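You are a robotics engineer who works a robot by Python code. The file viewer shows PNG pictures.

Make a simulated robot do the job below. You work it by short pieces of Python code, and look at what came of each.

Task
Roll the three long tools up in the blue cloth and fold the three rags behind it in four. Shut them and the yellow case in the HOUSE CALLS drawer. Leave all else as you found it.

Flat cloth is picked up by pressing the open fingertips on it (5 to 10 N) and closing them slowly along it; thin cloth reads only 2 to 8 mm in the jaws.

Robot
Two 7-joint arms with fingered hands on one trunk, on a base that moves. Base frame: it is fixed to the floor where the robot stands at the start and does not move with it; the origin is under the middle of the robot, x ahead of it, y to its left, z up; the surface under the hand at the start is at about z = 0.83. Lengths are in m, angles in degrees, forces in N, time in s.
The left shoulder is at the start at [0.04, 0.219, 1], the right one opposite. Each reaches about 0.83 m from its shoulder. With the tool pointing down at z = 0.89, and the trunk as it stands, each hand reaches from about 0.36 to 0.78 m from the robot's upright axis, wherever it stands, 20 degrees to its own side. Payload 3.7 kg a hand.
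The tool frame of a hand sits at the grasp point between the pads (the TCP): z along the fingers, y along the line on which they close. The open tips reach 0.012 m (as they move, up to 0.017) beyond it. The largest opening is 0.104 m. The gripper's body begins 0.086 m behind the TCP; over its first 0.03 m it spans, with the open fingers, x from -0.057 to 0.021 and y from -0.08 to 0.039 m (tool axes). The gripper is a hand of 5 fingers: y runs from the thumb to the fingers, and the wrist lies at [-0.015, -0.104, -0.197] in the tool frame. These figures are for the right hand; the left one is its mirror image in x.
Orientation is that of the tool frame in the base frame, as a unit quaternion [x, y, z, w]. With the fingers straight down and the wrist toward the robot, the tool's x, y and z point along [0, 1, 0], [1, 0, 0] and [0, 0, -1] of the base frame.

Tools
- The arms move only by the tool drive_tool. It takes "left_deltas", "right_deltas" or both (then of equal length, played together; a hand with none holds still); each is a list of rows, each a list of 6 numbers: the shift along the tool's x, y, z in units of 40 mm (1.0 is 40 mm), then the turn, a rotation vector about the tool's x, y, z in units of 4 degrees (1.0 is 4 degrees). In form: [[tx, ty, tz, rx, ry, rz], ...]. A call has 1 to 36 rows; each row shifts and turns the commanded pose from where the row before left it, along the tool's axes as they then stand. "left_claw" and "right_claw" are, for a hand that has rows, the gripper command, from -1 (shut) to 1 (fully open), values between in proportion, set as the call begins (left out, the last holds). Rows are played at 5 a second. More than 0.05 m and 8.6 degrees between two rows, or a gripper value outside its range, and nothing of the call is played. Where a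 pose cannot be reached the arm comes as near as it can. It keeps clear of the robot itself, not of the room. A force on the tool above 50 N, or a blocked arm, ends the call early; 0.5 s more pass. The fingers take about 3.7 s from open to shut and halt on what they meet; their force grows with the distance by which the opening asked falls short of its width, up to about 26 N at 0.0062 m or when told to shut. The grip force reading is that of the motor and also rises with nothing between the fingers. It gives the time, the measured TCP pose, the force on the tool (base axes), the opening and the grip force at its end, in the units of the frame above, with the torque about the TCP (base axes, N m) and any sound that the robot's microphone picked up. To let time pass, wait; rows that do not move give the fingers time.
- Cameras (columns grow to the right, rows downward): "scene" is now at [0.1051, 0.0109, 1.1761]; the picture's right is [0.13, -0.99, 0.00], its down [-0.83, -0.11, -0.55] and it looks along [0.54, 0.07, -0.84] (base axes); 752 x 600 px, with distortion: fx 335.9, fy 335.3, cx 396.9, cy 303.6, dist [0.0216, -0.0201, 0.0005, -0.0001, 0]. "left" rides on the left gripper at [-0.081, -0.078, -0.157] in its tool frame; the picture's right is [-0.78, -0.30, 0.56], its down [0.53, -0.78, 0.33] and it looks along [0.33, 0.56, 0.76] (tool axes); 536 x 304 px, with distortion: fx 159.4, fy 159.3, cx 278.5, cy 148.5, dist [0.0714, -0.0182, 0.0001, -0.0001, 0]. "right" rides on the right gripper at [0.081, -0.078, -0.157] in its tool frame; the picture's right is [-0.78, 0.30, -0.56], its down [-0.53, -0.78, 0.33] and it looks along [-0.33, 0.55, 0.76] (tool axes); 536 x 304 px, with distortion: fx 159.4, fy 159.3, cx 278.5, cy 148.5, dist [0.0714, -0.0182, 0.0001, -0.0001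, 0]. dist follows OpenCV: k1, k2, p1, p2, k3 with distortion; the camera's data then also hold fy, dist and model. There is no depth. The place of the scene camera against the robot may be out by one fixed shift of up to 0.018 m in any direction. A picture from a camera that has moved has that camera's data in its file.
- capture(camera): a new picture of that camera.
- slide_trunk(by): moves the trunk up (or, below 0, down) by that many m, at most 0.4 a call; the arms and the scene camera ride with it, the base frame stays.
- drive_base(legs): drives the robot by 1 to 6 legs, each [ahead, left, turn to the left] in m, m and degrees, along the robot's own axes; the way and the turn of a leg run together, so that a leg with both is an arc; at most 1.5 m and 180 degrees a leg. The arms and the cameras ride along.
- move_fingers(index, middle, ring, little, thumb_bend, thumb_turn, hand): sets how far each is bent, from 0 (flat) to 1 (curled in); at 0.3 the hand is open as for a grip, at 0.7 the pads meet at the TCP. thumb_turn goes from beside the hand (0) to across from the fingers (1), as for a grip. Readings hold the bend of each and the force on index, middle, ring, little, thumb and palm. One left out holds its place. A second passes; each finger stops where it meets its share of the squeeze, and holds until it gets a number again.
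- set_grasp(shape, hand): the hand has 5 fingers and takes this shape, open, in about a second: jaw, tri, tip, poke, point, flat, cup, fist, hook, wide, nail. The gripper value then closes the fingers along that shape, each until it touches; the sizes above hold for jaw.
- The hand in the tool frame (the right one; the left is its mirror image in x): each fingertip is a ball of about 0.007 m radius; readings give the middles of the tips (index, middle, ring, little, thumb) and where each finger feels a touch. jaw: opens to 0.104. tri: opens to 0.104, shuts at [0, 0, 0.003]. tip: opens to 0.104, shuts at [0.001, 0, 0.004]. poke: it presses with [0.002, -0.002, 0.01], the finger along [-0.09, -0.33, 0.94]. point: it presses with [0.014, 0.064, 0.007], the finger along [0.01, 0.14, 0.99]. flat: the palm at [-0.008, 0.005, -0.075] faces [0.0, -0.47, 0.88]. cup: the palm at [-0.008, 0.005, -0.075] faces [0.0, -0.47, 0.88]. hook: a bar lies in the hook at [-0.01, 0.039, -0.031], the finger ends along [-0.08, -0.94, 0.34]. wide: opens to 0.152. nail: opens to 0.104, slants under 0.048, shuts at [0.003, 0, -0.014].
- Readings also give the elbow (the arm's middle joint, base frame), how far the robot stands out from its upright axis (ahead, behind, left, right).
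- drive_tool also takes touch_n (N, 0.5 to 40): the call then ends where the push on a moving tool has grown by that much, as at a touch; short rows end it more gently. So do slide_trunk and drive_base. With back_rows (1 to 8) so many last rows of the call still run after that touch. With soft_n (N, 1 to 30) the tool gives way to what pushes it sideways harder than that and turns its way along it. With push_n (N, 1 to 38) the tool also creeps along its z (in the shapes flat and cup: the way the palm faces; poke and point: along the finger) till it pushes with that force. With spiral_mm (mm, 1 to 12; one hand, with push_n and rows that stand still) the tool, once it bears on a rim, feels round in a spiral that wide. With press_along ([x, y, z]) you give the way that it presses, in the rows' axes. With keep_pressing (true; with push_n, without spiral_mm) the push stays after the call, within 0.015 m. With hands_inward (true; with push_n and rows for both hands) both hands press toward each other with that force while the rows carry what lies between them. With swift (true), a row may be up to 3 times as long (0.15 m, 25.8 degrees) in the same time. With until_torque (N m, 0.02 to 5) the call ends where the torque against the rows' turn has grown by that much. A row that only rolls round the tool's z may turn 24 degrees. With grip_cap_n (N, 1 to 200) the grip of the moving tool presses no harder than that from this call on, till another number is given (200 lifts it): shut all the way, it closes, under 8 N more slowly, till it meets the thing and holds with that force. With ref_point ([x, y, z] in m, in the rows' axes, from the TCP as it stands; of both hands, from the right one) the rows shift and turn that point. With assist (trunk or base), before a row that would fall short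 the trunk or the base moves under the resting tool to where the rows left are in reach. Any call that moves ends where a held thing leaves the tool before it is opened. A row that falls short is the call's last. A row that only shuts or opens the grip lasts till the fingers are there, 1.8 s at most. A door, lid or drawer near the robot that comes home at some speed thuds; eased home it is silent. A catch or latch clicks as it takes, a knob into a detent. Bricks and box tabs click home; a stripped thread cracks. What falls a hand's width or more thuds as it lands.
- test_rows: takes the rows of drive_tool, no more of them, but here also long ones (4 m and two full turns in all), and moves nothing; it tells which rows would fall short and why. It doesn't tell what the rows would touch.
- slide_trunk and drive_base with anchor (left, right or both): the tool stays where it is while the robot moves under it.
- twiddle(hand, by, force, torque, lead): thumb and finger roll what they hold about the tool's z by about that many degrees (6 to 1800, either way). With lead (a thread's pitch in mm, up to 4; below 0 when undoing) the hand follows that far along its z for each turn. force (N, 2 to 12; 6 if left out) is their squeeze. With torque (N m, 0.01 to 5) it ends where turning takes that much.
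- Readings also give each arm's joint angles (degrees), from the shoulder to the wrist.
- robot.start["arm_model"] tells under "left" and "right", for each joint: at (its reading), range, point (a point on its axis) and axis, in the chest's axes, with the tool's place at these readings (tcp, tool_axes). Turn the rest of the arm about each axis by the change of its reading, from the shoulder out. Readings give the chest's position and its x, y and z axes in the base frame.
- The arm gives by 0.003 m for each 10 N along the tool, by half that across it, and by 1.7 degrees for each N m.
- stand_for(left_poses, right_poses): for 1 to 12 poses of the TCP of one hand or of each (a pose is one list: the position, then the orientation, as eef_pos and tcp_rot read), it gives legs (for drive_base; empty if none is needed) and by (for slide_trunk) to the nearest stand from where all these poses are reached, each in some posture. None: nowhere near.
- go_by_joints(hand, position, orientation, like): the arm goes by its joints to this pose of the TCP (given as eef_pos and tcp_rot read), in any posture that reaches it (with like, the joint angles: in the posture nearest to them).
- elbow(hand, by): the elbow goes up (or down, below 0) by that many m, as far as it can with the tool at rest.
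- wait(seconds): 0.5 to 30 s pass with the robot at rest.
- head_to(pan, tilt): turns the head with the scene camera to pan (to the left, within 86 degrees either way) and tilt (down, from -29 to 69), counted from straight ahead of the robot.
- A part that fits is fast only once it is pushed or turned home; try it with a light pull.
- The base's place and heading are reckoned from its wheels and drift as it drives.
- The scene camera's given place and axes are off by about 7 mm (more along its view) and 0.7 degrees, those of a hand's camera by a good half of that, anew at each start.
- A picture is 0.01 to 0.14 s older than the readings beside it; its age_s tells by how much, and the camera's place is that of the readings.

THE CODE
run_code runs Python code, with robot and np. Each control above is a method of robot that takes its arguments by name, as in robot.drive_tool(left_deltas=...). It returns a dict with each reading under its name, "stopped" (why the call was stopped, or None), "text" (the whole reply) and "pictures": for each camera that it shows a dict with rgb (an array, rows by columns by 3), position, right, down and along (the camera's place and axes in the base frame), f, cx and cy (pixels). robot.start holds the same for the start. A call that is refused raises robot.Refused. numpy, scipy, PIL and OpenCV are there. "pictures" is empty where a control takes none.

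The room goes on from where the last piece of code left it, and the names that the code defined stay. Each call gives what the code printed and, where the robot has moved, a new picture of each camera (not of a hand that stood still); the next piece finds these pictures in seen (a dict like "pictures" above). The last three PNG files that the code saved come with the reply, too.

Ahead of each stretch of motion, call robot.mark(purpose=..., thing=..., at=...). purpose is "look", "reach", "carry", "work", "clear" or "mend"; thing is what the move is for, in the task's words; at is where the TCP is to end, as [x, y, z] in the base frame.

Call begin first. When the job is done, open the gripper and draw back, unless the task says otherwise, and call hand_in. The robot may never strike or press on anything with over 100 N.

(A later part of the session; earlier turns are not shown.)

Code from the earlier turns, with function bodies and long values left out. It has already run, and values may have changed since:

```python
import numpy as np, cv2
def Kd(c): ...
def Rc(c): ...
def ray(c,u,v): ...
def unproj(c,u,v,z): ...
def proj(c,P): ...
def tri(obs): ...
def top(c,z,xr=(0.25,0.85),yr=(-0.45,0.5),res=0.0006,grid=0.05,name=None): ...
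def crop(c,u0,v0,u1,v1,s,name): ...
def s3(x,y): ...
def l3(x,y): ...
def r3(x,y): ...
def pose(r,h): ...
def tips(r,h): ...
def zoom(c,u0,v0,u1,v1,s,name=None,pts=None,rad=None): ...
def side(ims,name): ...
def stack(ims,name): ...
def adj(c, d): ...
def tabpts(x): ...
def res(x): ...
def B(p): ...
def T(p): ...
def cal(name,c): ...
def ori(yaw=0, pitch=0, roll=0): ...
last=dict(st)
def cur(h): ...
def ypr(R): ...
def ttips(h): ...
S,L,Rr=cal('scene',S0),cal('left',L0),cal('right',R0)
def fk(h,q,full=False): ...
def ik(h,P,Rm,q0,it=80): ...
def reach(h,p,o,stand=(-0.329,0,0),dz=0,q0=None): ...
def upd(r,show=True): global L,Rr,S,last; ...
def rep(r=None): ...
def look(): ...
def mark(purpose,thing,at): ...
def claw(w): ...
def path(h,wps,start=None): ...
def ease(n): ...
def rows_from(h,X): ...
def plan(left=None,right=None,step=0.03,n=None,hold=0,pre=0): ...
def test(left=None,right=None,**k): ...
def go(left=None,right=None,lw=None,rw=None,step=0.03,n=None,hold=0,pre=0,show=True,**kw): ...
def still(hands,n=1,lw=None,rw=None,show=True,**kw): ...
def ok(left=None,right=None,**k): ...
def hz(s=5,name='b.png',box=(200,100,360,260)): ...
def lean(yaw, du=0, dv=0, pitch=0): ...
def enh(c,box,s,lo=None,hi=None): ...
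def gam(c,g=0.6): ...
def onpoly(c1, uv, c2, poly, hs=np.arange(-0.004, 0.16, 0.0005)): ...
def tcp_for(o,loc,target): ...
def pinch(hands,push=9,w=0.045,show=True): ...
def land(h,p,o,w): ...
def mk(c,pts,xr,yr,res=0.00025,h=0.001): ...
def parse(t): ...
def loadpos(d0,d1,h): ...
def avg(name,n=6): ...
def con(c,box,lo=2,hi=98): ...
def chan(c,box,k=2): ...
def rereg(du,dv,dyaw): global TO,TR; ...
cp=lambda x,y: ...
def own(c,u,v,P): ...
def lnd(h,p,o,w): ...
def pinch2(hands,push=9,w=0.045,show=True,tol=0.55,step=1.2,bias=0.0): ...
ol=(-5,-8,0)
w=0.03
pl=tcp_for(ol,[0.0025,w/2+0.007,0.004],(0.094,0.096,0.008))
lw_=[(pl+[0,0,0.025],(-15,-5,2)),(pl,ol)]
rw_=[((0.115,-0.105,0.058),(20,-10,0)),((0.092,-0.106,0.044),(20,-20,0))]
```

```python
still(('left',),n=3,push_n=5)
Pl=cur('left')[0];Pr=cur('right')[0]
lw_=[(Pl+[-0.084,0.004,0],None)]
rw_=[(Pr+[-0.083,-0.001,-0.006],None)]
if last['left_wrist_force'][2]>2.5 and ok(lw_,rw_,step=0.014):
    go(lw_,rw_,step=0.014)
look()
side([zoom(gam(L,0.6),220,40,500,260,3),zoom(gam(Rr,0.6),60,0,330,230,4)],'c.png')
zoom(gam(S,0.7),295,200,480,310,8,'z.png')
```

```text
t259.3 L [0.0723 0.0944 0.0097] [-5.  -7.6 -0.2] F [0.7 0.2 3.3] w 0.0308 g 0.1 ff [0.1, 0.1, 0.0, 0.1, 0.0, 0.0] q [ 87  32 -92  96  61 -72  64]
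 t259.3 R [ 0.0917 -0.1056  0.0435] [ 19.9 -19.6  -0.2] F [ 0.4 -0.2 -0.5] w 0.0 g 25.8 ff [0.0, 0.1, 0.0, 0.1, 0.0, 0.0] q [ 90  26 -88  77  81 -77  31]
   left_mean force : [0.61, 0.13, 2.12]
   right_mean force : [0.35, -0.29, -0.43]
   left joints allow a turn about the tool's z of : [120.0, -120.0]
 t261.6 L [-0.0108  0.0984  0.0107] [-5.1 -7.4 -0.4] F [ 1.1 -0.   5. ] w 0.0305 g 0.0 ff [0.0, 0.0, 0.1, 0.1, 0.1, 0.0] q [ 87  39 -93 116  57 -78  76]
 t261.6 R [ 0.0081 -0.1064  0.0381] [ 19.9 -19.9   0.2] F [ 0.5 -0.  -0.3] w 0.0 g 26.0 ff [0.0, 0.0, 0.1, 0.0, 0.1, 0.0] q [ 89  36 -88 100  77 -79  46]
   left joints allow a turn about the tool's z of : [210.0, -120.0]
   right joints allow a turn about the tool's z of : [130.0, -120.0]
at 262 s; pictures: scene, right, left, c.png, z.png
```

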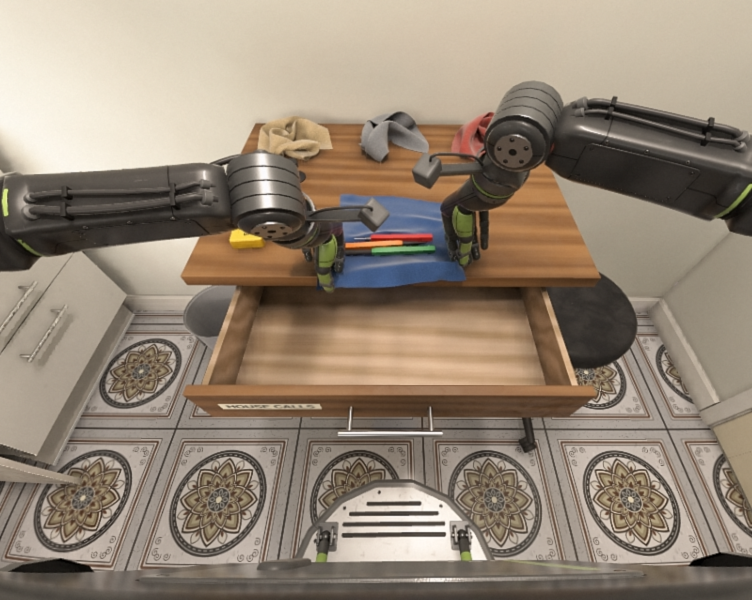

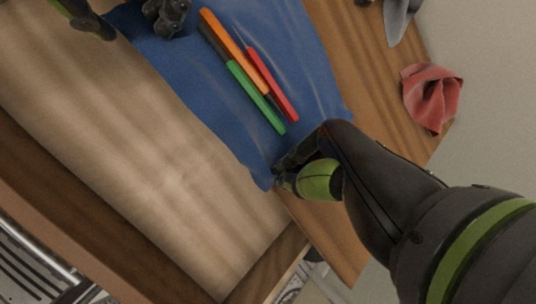

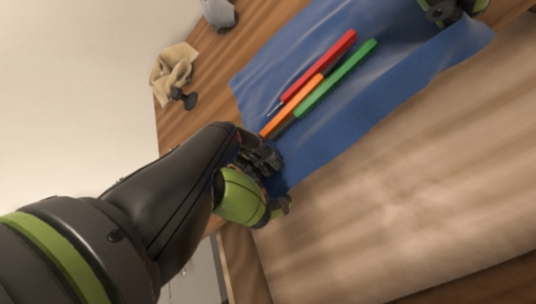

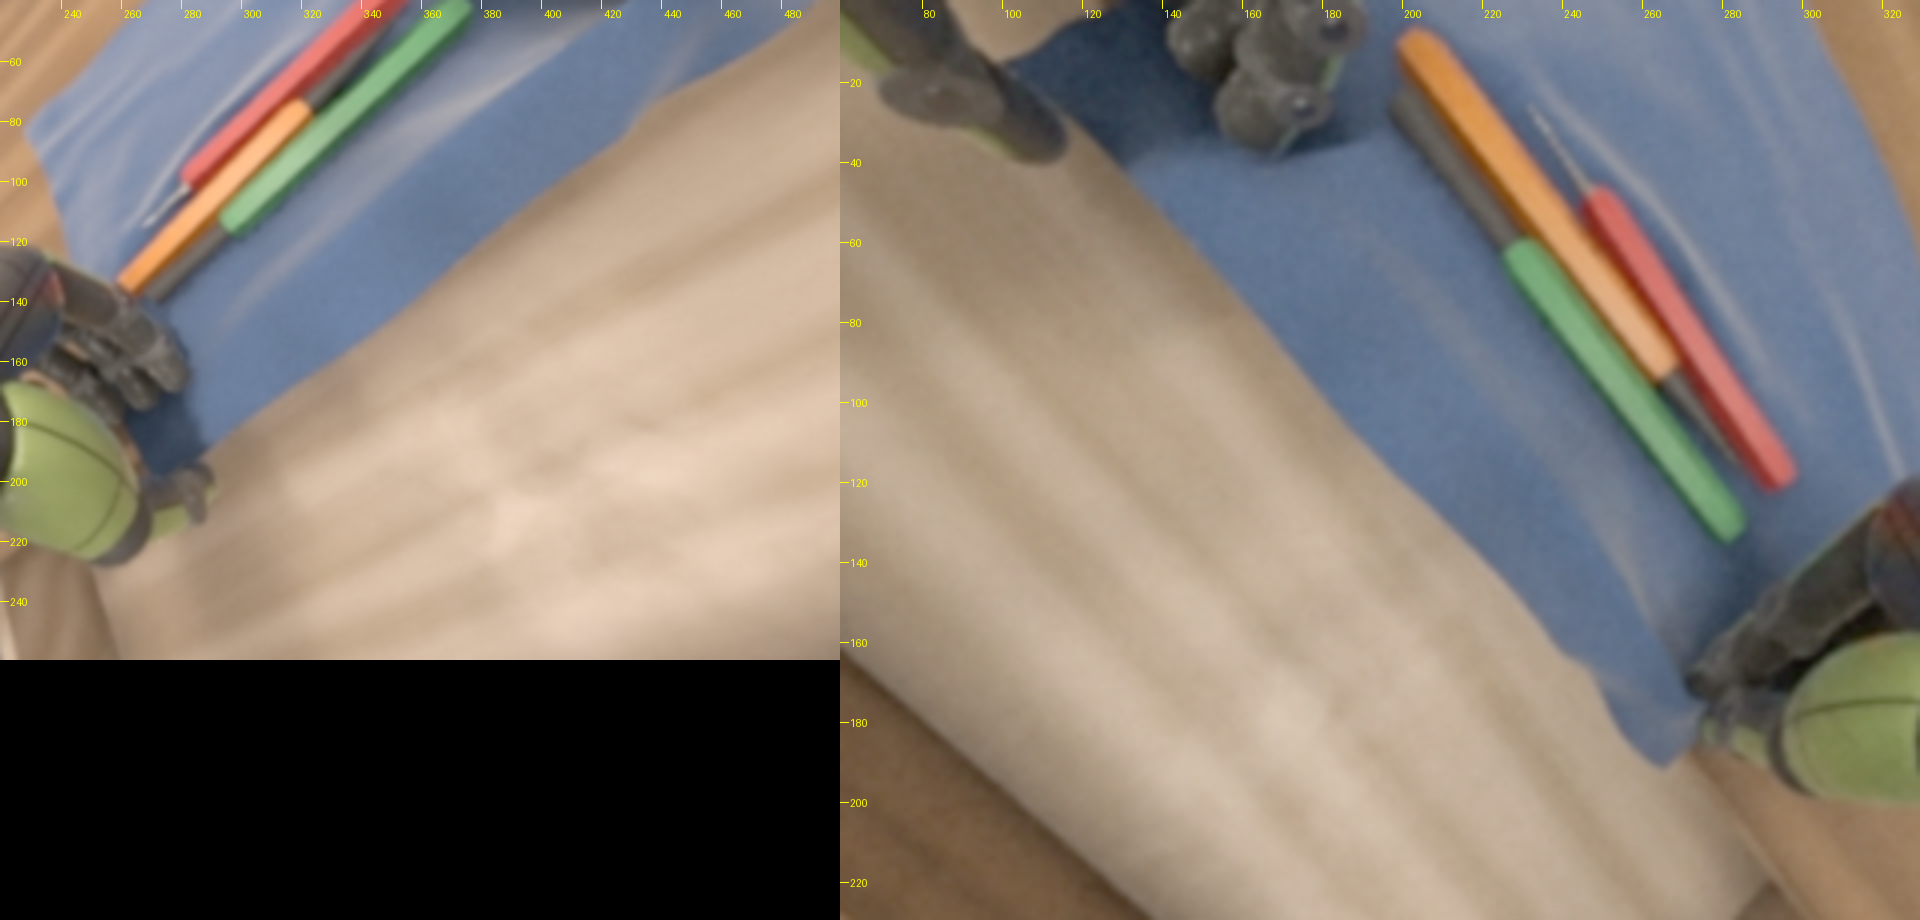

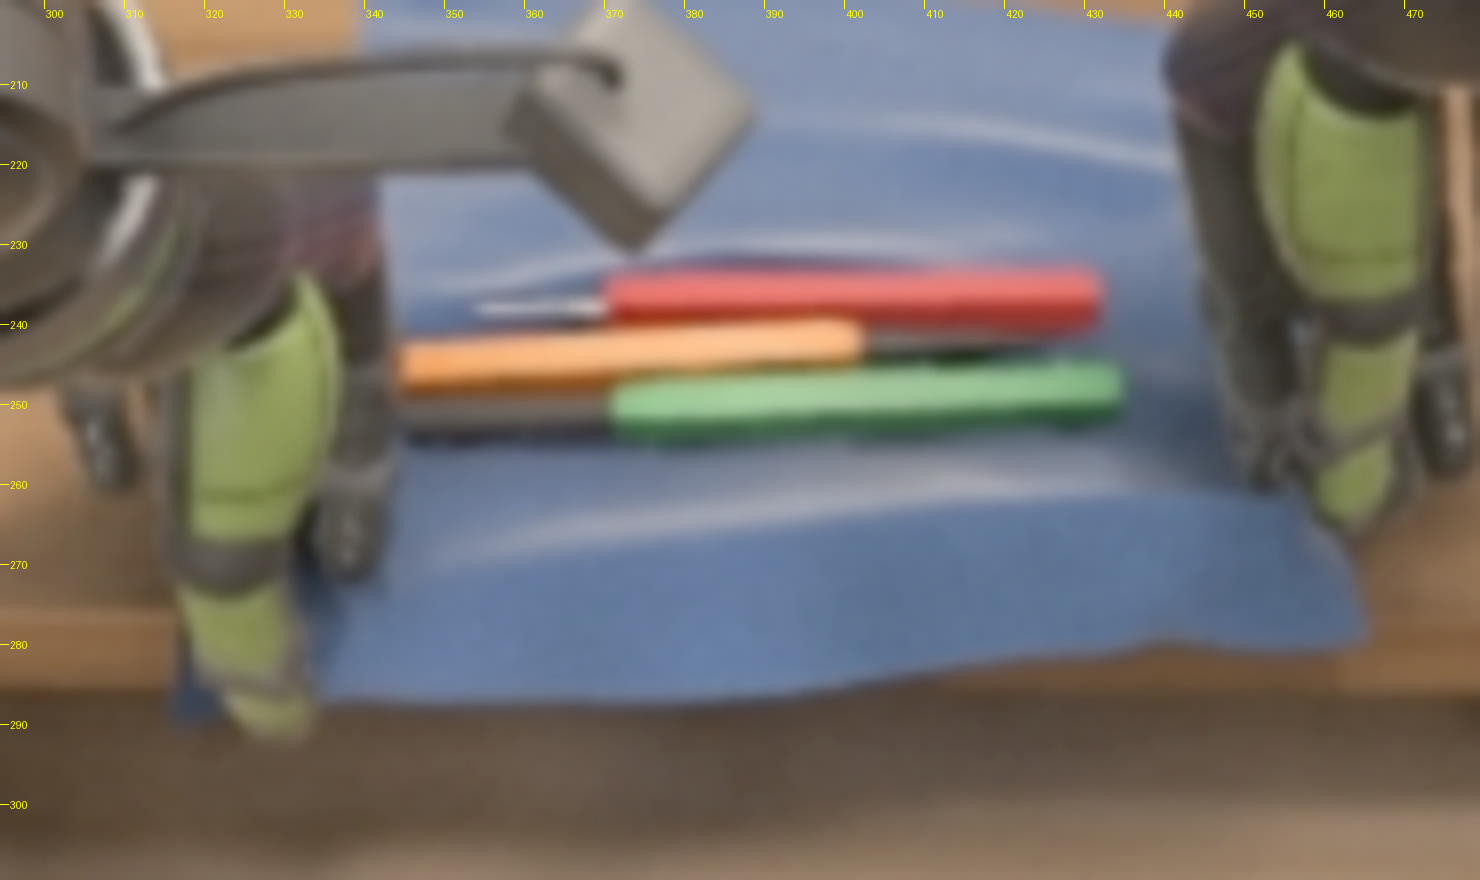

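```python
w=0.036
ol=(-8,46,0);orr=(8,46,0)
FL=np.array([0.002,0.0175,0.004]); FLw=lambda w:np.array([0.0,w/2+0.007,0.004])
pl=tcp_for(ol,FLw(w),(0.000,0.106,0.014))
pr=tcp_for(orr,FLw(w),(-0.006,-0.108,0.040))
mid=(-6,18,0)
lw_=[(cur('left')[0]+[-0.003,0.002,0.008],(-5,-3,0)),(tcp_for(mid,FLw(w),(0.001,0.104,0.016)),mid),(pl,ol)]
rw_=[(cur('right')[0]+[-0.002,0,0.016],(18,-12,0)),(tcp_for((14,15,0),FLw(w),(0.005,-0.108,0.055)),(14,15,0)),(pr,orr)]
mark('reach','near corners of the blue cloth',pl)
if ok(lw_,rw_,step=0.03):
    still(('right',),n=1,rw=0.02,show=False)
    go(lw_,rw_,lw=w,rw=w,step=0.03)
look()
side([zoom(gam(L,0.6),220,40,500,260,3),zoom(gam(Rr,0.6),60,0,330,230,4)],'c.png')
zoom(gam(S,0.7),295,200,480,310,8,'z.png')
print(ttips('left'),ttips('right'))
```

```text
t266.0 L [-0.0213  0.1089 -0.0038] [-8.  45.4  0.3] F [0.2 0.2 0.2] w 0.0373 g 0.1 ff [0.0, 0.0, 0.1, 0.1, 0.0, 0.1] q [  66   45 -113  132  -34  -86  105]
 t266.0 R [-0.026  -0.1108  0.0243] [ 8.3 46.1 -0.1] F [-0.1  0.3  0.5] w 0.0359 g 0.1 ff [0.0, 0.0, 0.1, 0.1, 0.1, 0.0] q [  60   49 -102  136  -33  -84   97]
   left joints allow a turn about the tool's z of : [100.0, -100.0]
   right joints allow a turn about the tool's z of : [100.0, -100.0]
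[[-0.002   0.1002  0.0111]
 [ 0.0011  0.1172  0.0121]
 [ 0.0013  0.1339  0.0135]
 [-0.005   0.1492  0.0246]
 [-0.0379  0.1115 -0.024 ]] [[-0.0073 -0.102   0.0392]
 [-0.0051 -0.1187  0.0409]
 [-0.0047 -0.1354  0.0431]
 [-0.0106 -0.1509  0.052 ]
 [-0.0408 -0.1131  0.0034]]
at 266 s; pictures: scene, right, left, c.png, z.png
```

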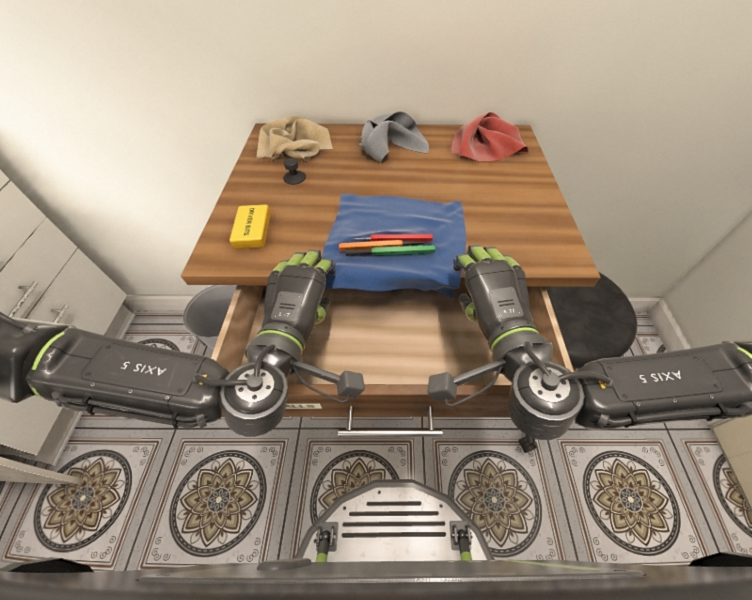

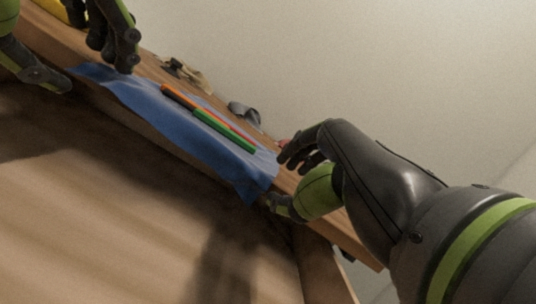

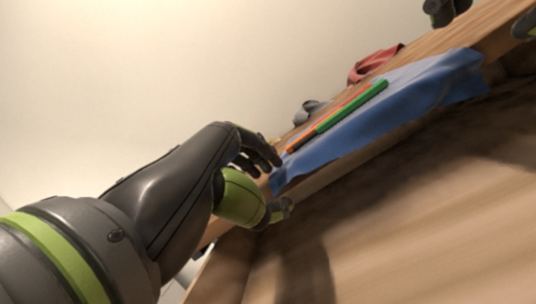

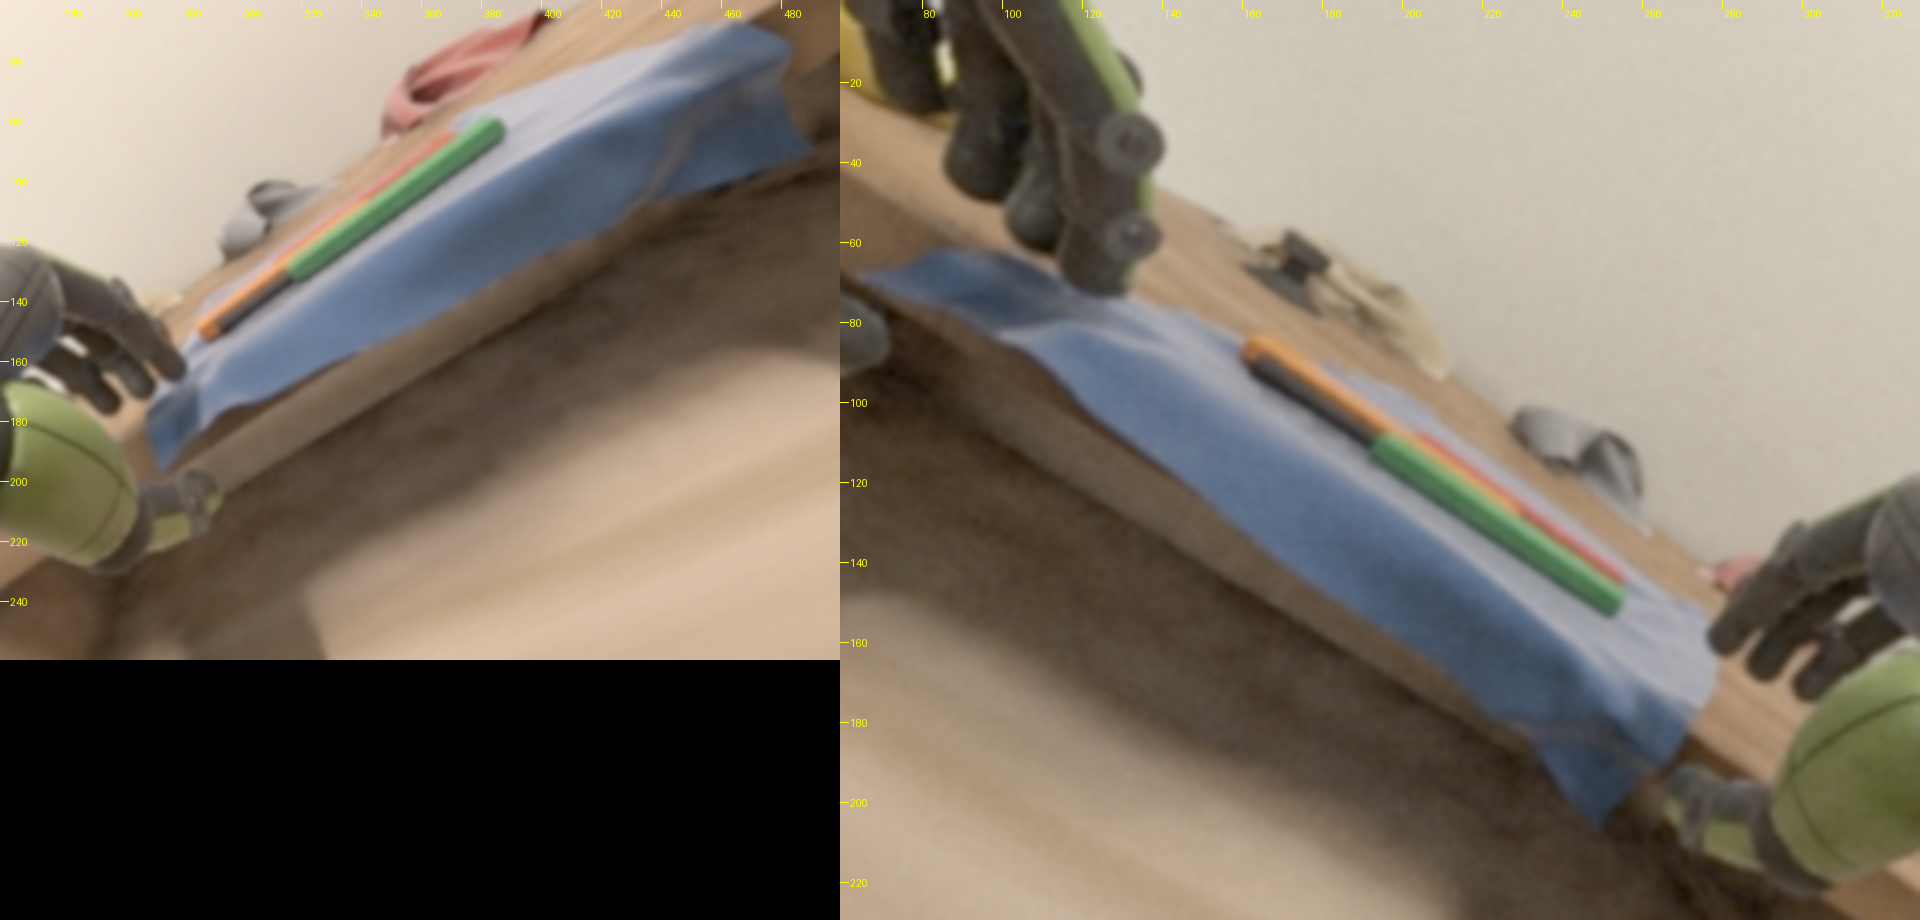

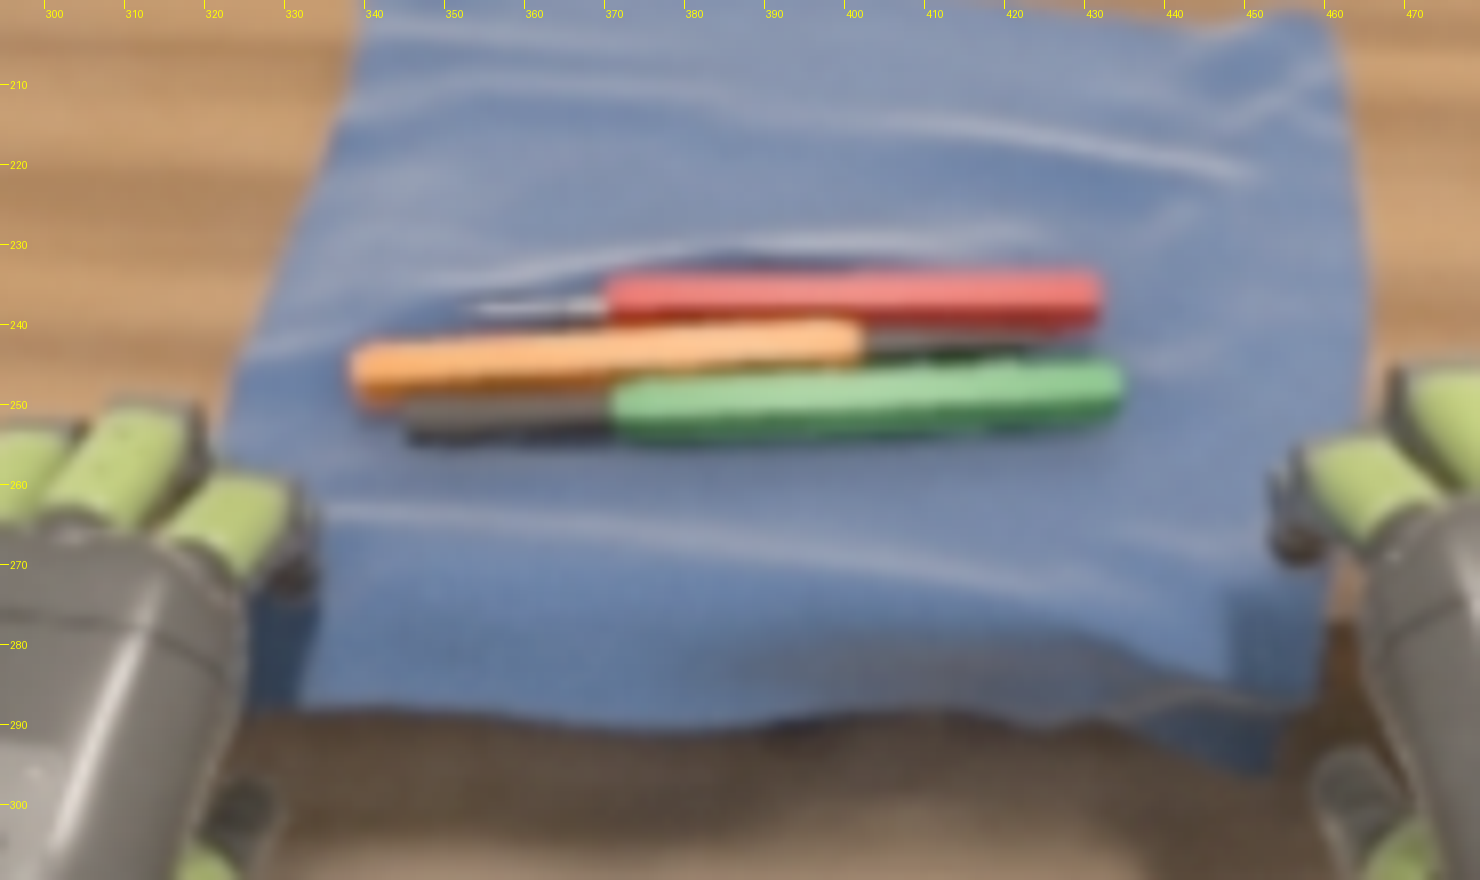

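```python
P,e=tri([(L,270,196),(Rr,63,67)]); print('left corner',P,e,own(L,270,196,P))
P,e=tri([(L,284,180),(Rr,99,83)]); print('left edge',P,e,own(L,284,180,P))
P,e=tri([(S,453.5,296),(L,490,89),(Rr,249,206)]); print('right corner',P,e,own(Rr,249,206,P))
P,e=tri([(S,459,288),(L,481,66),(Rr,267,193)]); print('right side',P,e,own(Rr,267,193,P))
P,e=tri([(S,432,289),(L,437,107),(Rr,231,183)]); print('right edge',P,e,own(Rr,231,183,P))
# table edge as seen by each hand
for c,pts in ((L,[(258,186),(505,44)]),(Rr,[(62,38),(290,193)])):
    print([unproj(c,*p,h) for p in pts for h in (-0.003,0.004)])
E=np.array([[0,v,0] for v in np.arange(-0.2,0.21,0.02)]+[[0,v,-0.025] for v in np.arange(-0.2,0.21,0.02)])
side([zoom(gam(L,0.6),230,140,330,230,8,pts=E),zoom(gam(Rr,0.6),210,140,330,230,8,pts=E)],'c.png')
```

```text
left corner [ 0.009   0.1421 -0.0202] [0.0046, 0.0046] [ 0.0076  0.1416 -0.0246]
left edge [ 0.0161  0.1138 -0.0157] [0.0036, 0.0036] [ 0.0151  0.1133 -0.0191]
right corner [-0.01   -0.1081 -0.0407] [0.0003, 0.0054, 0.0053] [-0.0072 -0.1074 -0.0363]
right side [-0.0088 -0.1145 -0.016 ] [0.0019, 0.0069, 0.0086] [-0.0061 -0.1165 -0.0082]
right edge [-0.0021 -0.0708 -0.0313] [0.0006, 0.0062, 0.0059] [ 0.0006 -0.0706 -0.0261]
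[array([ 0.0082,  0.1464, -0.003 ]), array([-0.0179,  0.1338,  0.004 ]), array([-0.0492, -0.0969, -0.003 ]), array([-0.068 , -0.0784,  0.004 ])]
[array([ 0.0519,  0.1947, -0.003 ]), array([0.0293, 0.1727, 0.004 ]), array([ 0.0305, -0.1588, -0.003 ]), array([ 0.0098, -0.1494,  0.004 ])]
at 266 s; pictures: c.png
```

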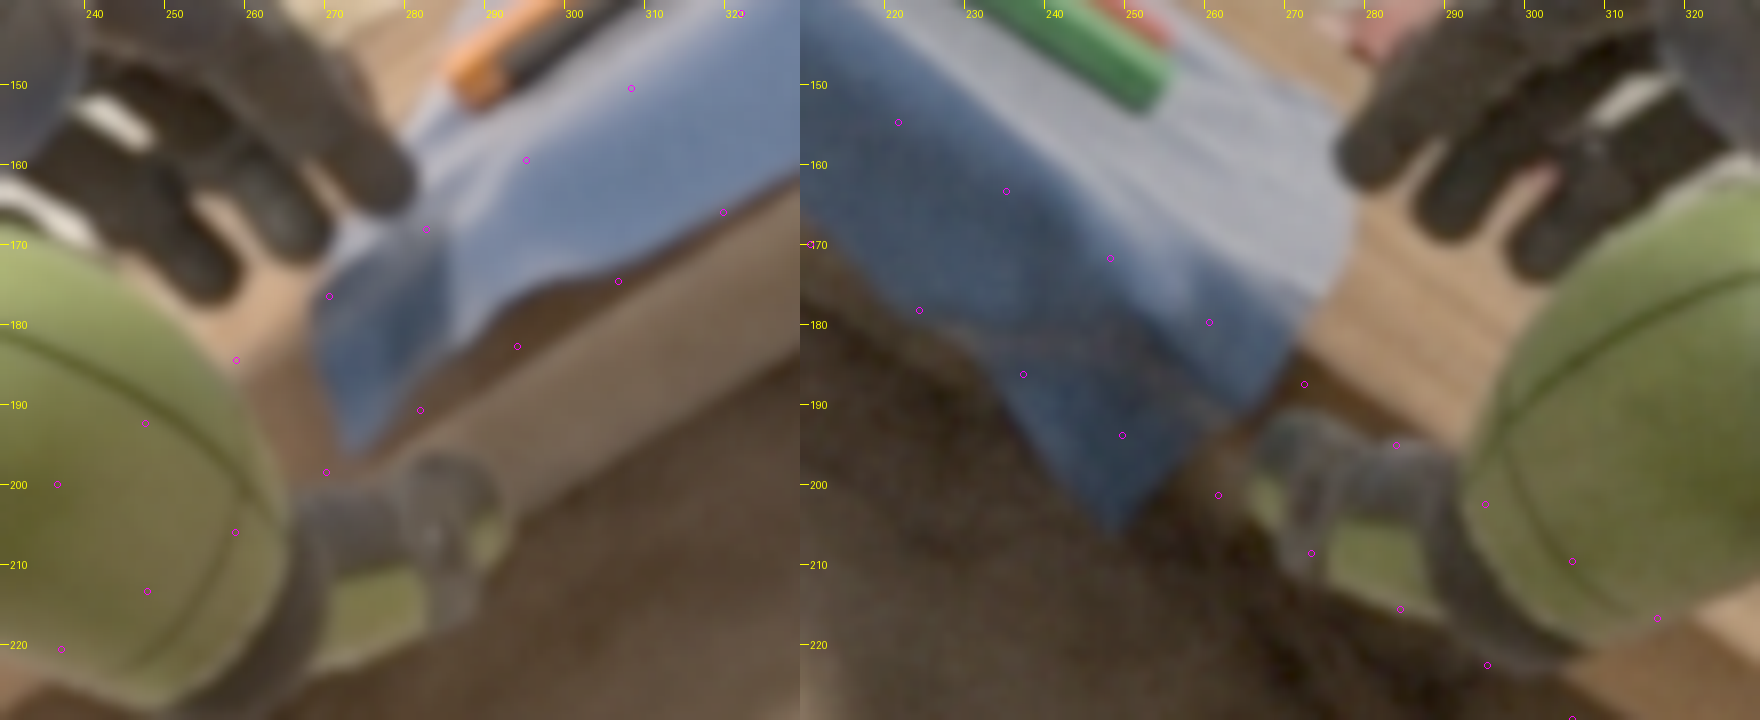

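```python
OFF={'left':np.array([0.002,0,0.0035]),'right':np.array([-0.002,0,-0.005]),'scene':np.zeros(3)}
def tru(c,h):
    c=dict(c); c['position']=c['position']+OFF[h]; return c
Lt,Rt=tru(L,'left'),tru(Rr,'right')
for nm,ob in (('red left end',[(S,370,237),(Lt,290,141),(Rt,201,106)]),('green right end',[(S,434,248),(Lt,386,81),(Rt,254,151)]),('orange left end',[(S,338.5,246),(Lt,286,151),(Rt,161,87)]),
              ('left corner',[(Lt,273.5,196),(Rt,63,67)]),('left edge',[(Lt,287,183),(Rt,99,83),(S,332,288)]),
              ('right corner',[(S,453.5,296),(Lt,490,89),(Rt,248.5,206)]),('right side',[(S,459,288),(Lt,481,66),(Rt,266,191)])):
    print(nm,tri(ob))
```

```text
red left end (array([0.0853, 0.053 , 0.0129]), [0.0142, 0.0281, 0.0147])
green right end (array([ 0.0575, -0.0747,  0.0087]), [0.0011, 0.0009, 0.0004])
orange left end (array([0.0668, 0.0929, 0.0067]), [0.0022, 0.0019, 0.0033])
left corner (array([-0.0044,  0.1313, -0.0169]), [0.0015, 0.0015])
left edge (array([-0.0128,  0.0995, -0.0099]), [0.0037, 0.0057, 0.0031])
right corner (array([-0.0102, -0.1078, -0.0412]), [0.0009, 0.0011, 0.0012])
right side (array([-0.0093, -0.1132, -0.0157]), [0.0019, 0.0033, 0.0043])
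at 266 s; pictures: none, as the robot has not moved
```

```python
TH=lambda w:np.array([0.0,-w/2-0.0075,0.003])
told=lambda h,p:np.array(p,float)-OFF[h]
pl1=tcp_for(ol,TH(0.037),told('left',(-0.024,0.112,-0.029)))
pl2=tcp_for(ol,TH(0.037),told('left',(-0.013,0.112,-0.027)))
wr=0.055
pr1=tcp_for(orr,FLw(wr),told('right',(0.013,-0.102,0.024)))
pr2=tcp_for(orr,FLw(wr),told('right',(0.013,-0.102,0.012)))
print(pl1,pl2,pr1,pr2, tcp_for(ol,-FLw(0.037),pl2)+OFF['left'])
lw_=[(pl1,ol),(pl2,ol)]; rw_=[(pr1,orr),(pr2,orr)]
if ok(lw_,rw_,step=0.012):
    go(lw_,rw_,rw=wr,n=6)
    go(None,[(pr2+[0,0,-0.009],None)],n=3,touch_n=2.5)
look()
side([zoom(gam(L,0.6),230,140,330,230,8),zoom(gam(Rr,0.6),210,130,330,230,8)],'c.png')
side([zoom(gam(Rr,0.6),30,20,170,130,6),zoom(gam(L,0.6),400,0,536,130,6)],'d.png')
```

```text
[-0.0103  0.1098 -0.0117] [ 0.0007  0.1098 -0.0097] [-0.0116 -0.1057  0.007 ] [-0.0116 -0.1057 -0.005 ] [0.0231 0.1069 0.0094]
 t267.4 L [-0.0001  0.1098 -0.0096] [-8.  45.9 -0.1] F [ 0.4  0.2 -0.1] w 0.0373 g 0.1 ff [0.1, 0.0, 0.0, 0.0, 0.0, 0.1] q [  66   45 -112  128  -34  -82  107]
 t267.4 R [-0.0112 -0.1054 -0.0047] [ 7.5 46.1 -0.2] F [0.1 0.1 0.3] w 0.0548 g 0.0 ff [0.0, 0.0, 0.1, 0.0, 0.0, 0.0] q [  58   46 -103  130  -36  -82  101]
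   left joints allow a turn about the tool's z of : [100.0, -110.0]
   right joints allow a turn about the tool's z of : [100.0, -100.0]
STOPPED: stopped in row 3 (right hand): the force on the tool changed by as much as was asked; the commanded pose now lies on the row's line, as far along as the tool got
 t268.7 L [-0.0003  0.1101 -0.0096] [-8.  45.9 -0.1] F [ 0.3  0.1 -0.2] w 0.0373 g 0.1 ff [0.0, 0.1, 0.1, 0.0, 0.0, 0.1] q [  66   45 -112  128  -34  -82  107]
 t268.7 R [-0.0119 -0.1054 -0.0118] [ 7.6 46.2 -0.1] F [-0.1 -0.   2.2] w 0.0551 g 0.1 ff [0.0, 0.0, 0.0, 0.0, 0.0, 0.1] q [  57   46 -104  129  -37  -82  101]
   right joints allow a turn about the tool's z of : [110.0, -100.0]
   stopped in row 3 (right hand) : the force on the tool changed by as much as was asked; the commanded pose now lies on the row's line, as far along as the tool got
at 269 s; pictures: scene, right, left, c.png, d.png
```

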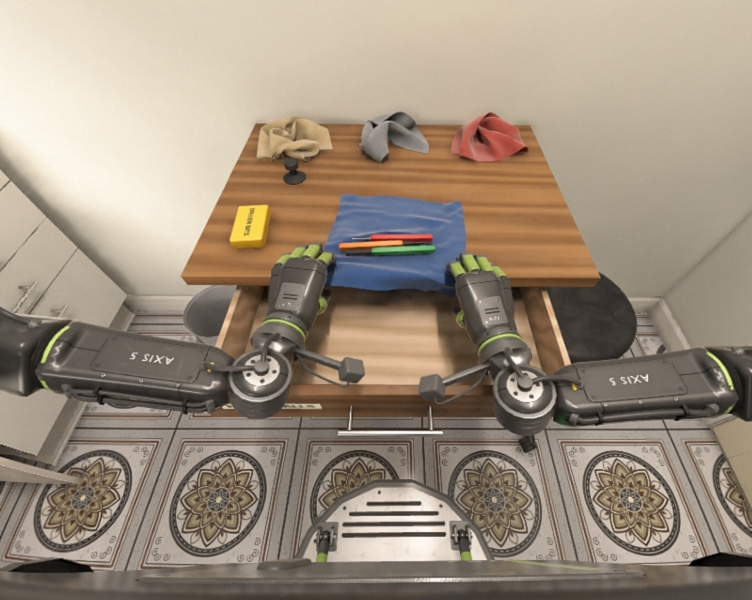

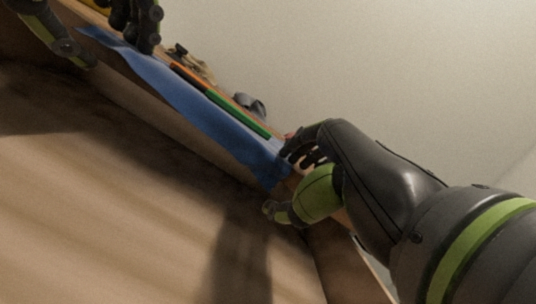

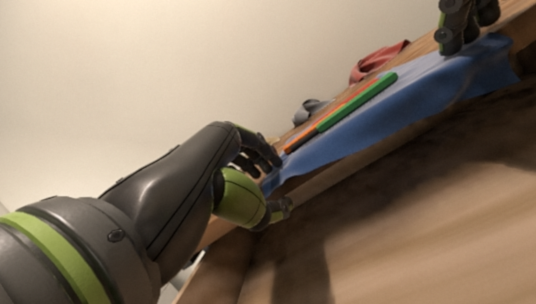

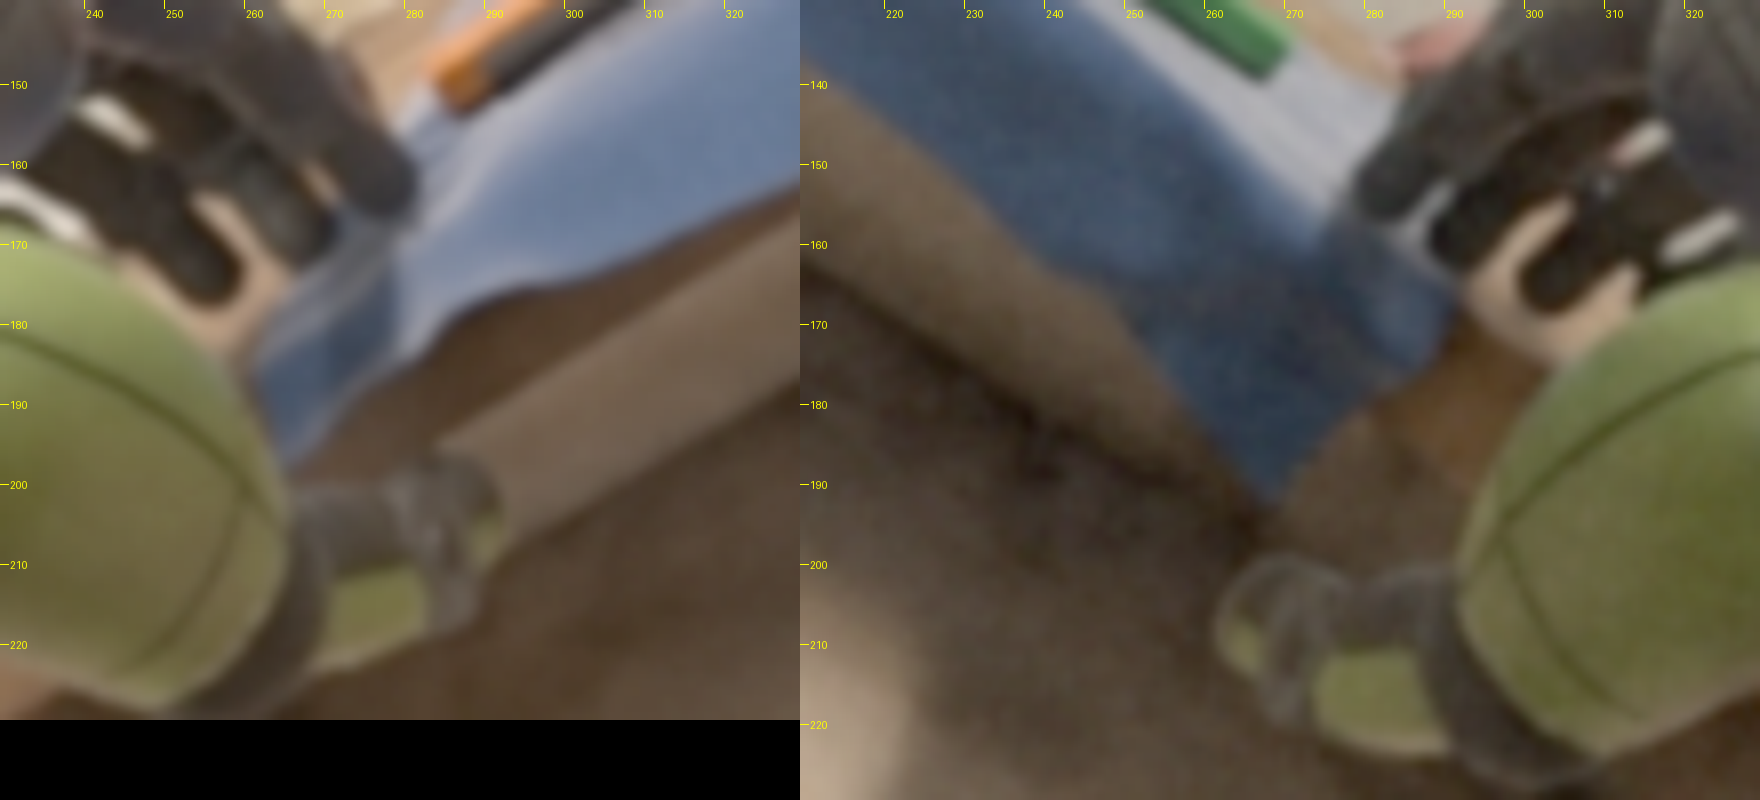

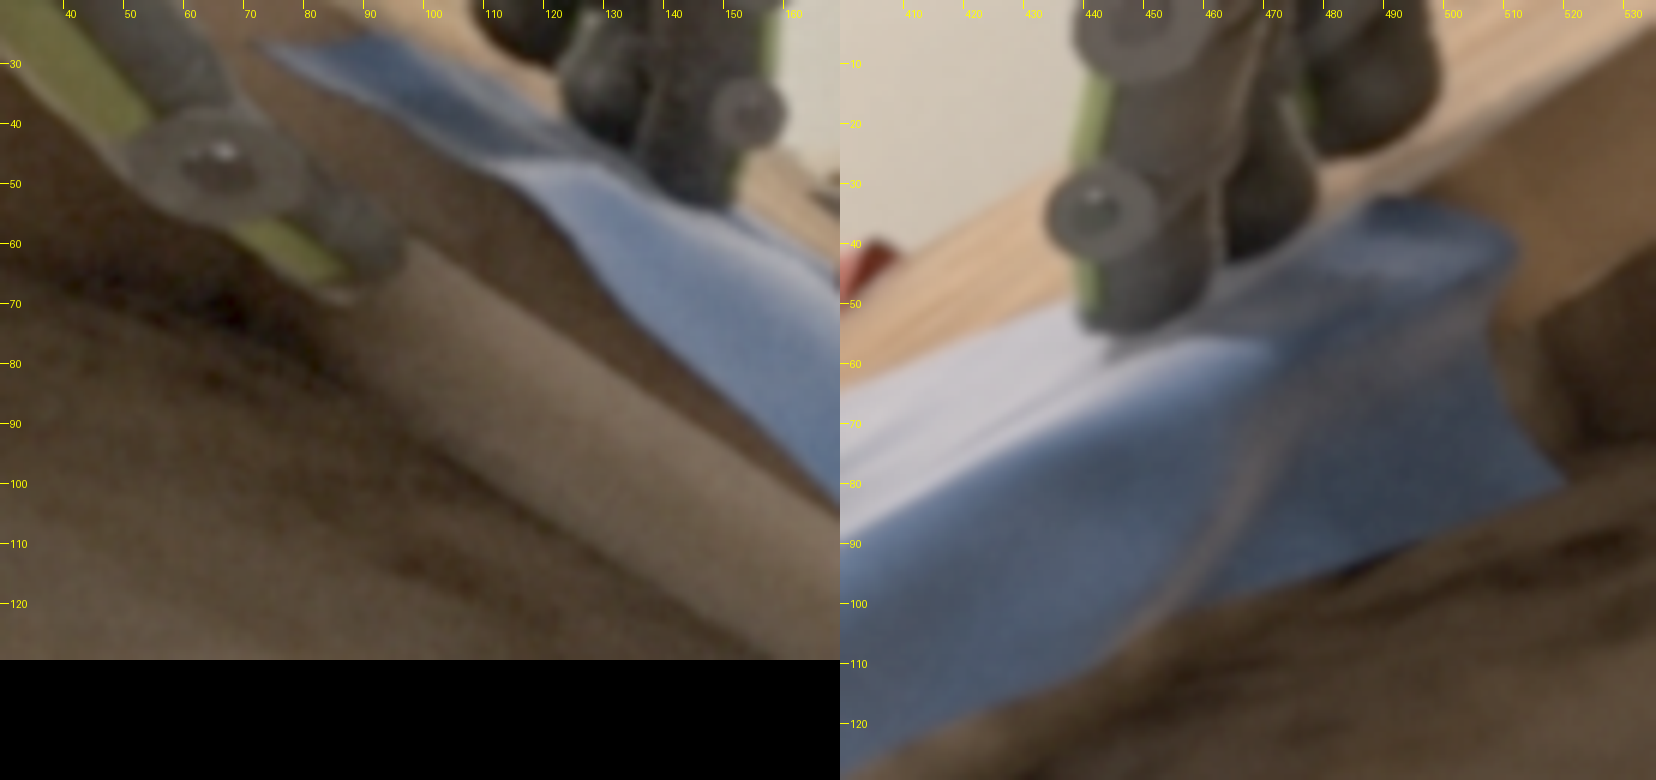

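```python
Pl=cur('left')[0];Pr=cur('right')[0]
go([(Pl+[0,0.001,0.015],None)],[(Pr+[0.019,0,-0.0005],None)],n=5)
look()
side([zoom(gam(L,0.6),230,140,330,230,8),zoom(gam(Rr,0.6),210,130,330,230,8)],'c.png')
side([zoom(gam(Rr,0.6),30,0,170,110,6),zoom(gam(L,0.6),400,0,536,130,6)],'d.png')
print(ttips('left')+OFF['left'],ttips('right')+OFF['right'])
```

```text
t270.2 L [-0.      0.1108  0.0057] [-8.  45.9 -0.1] F [ 0.2  0.3 -0.2] w 0.0373 g 0.0 ff [0.0, 0.0, 0.1, 0.0, 0.0, 0.0] q [  68   46 -110  130  -32  -82  105]
 t270.2 R [ 0.0075 -0.1059 -0.0108] [ 7.6 46.3 -0.2] F [-0.8  0.3  3.1] w 0.0545 g 0.1 ff [0.1, 0.0, 0.1, 0.0, 0.1, 0.0] q [  58   45 -102  126  -35  -79  102]
   left joints allow a turn about the tool's z of : [100.0, -100.0]
   right joints allow a turn about the tool's z of : [110.0, -100.0]
[[ 0.0212  0.1022  0.0243]
 [ 0.0242  0.1192  0.0252]
 [ 0.0245  0.1359  0.0265]
 [ 0.0181  0.1513  0.0374]
 [-0.0144  0.1132 -0.0112]] [[ 0.0313 -0.0967  0.0058]
 [ 0.0335 -0.1129  0.007 ]
 [ 0.0333 -0.1305  0.0101]
 [ 0.0274 -0.1455  0.0195]
 [-0.0165 -0.1092 -0.0428]]
at 270 s; pictures: scene, right, left, c.png, d.png
```

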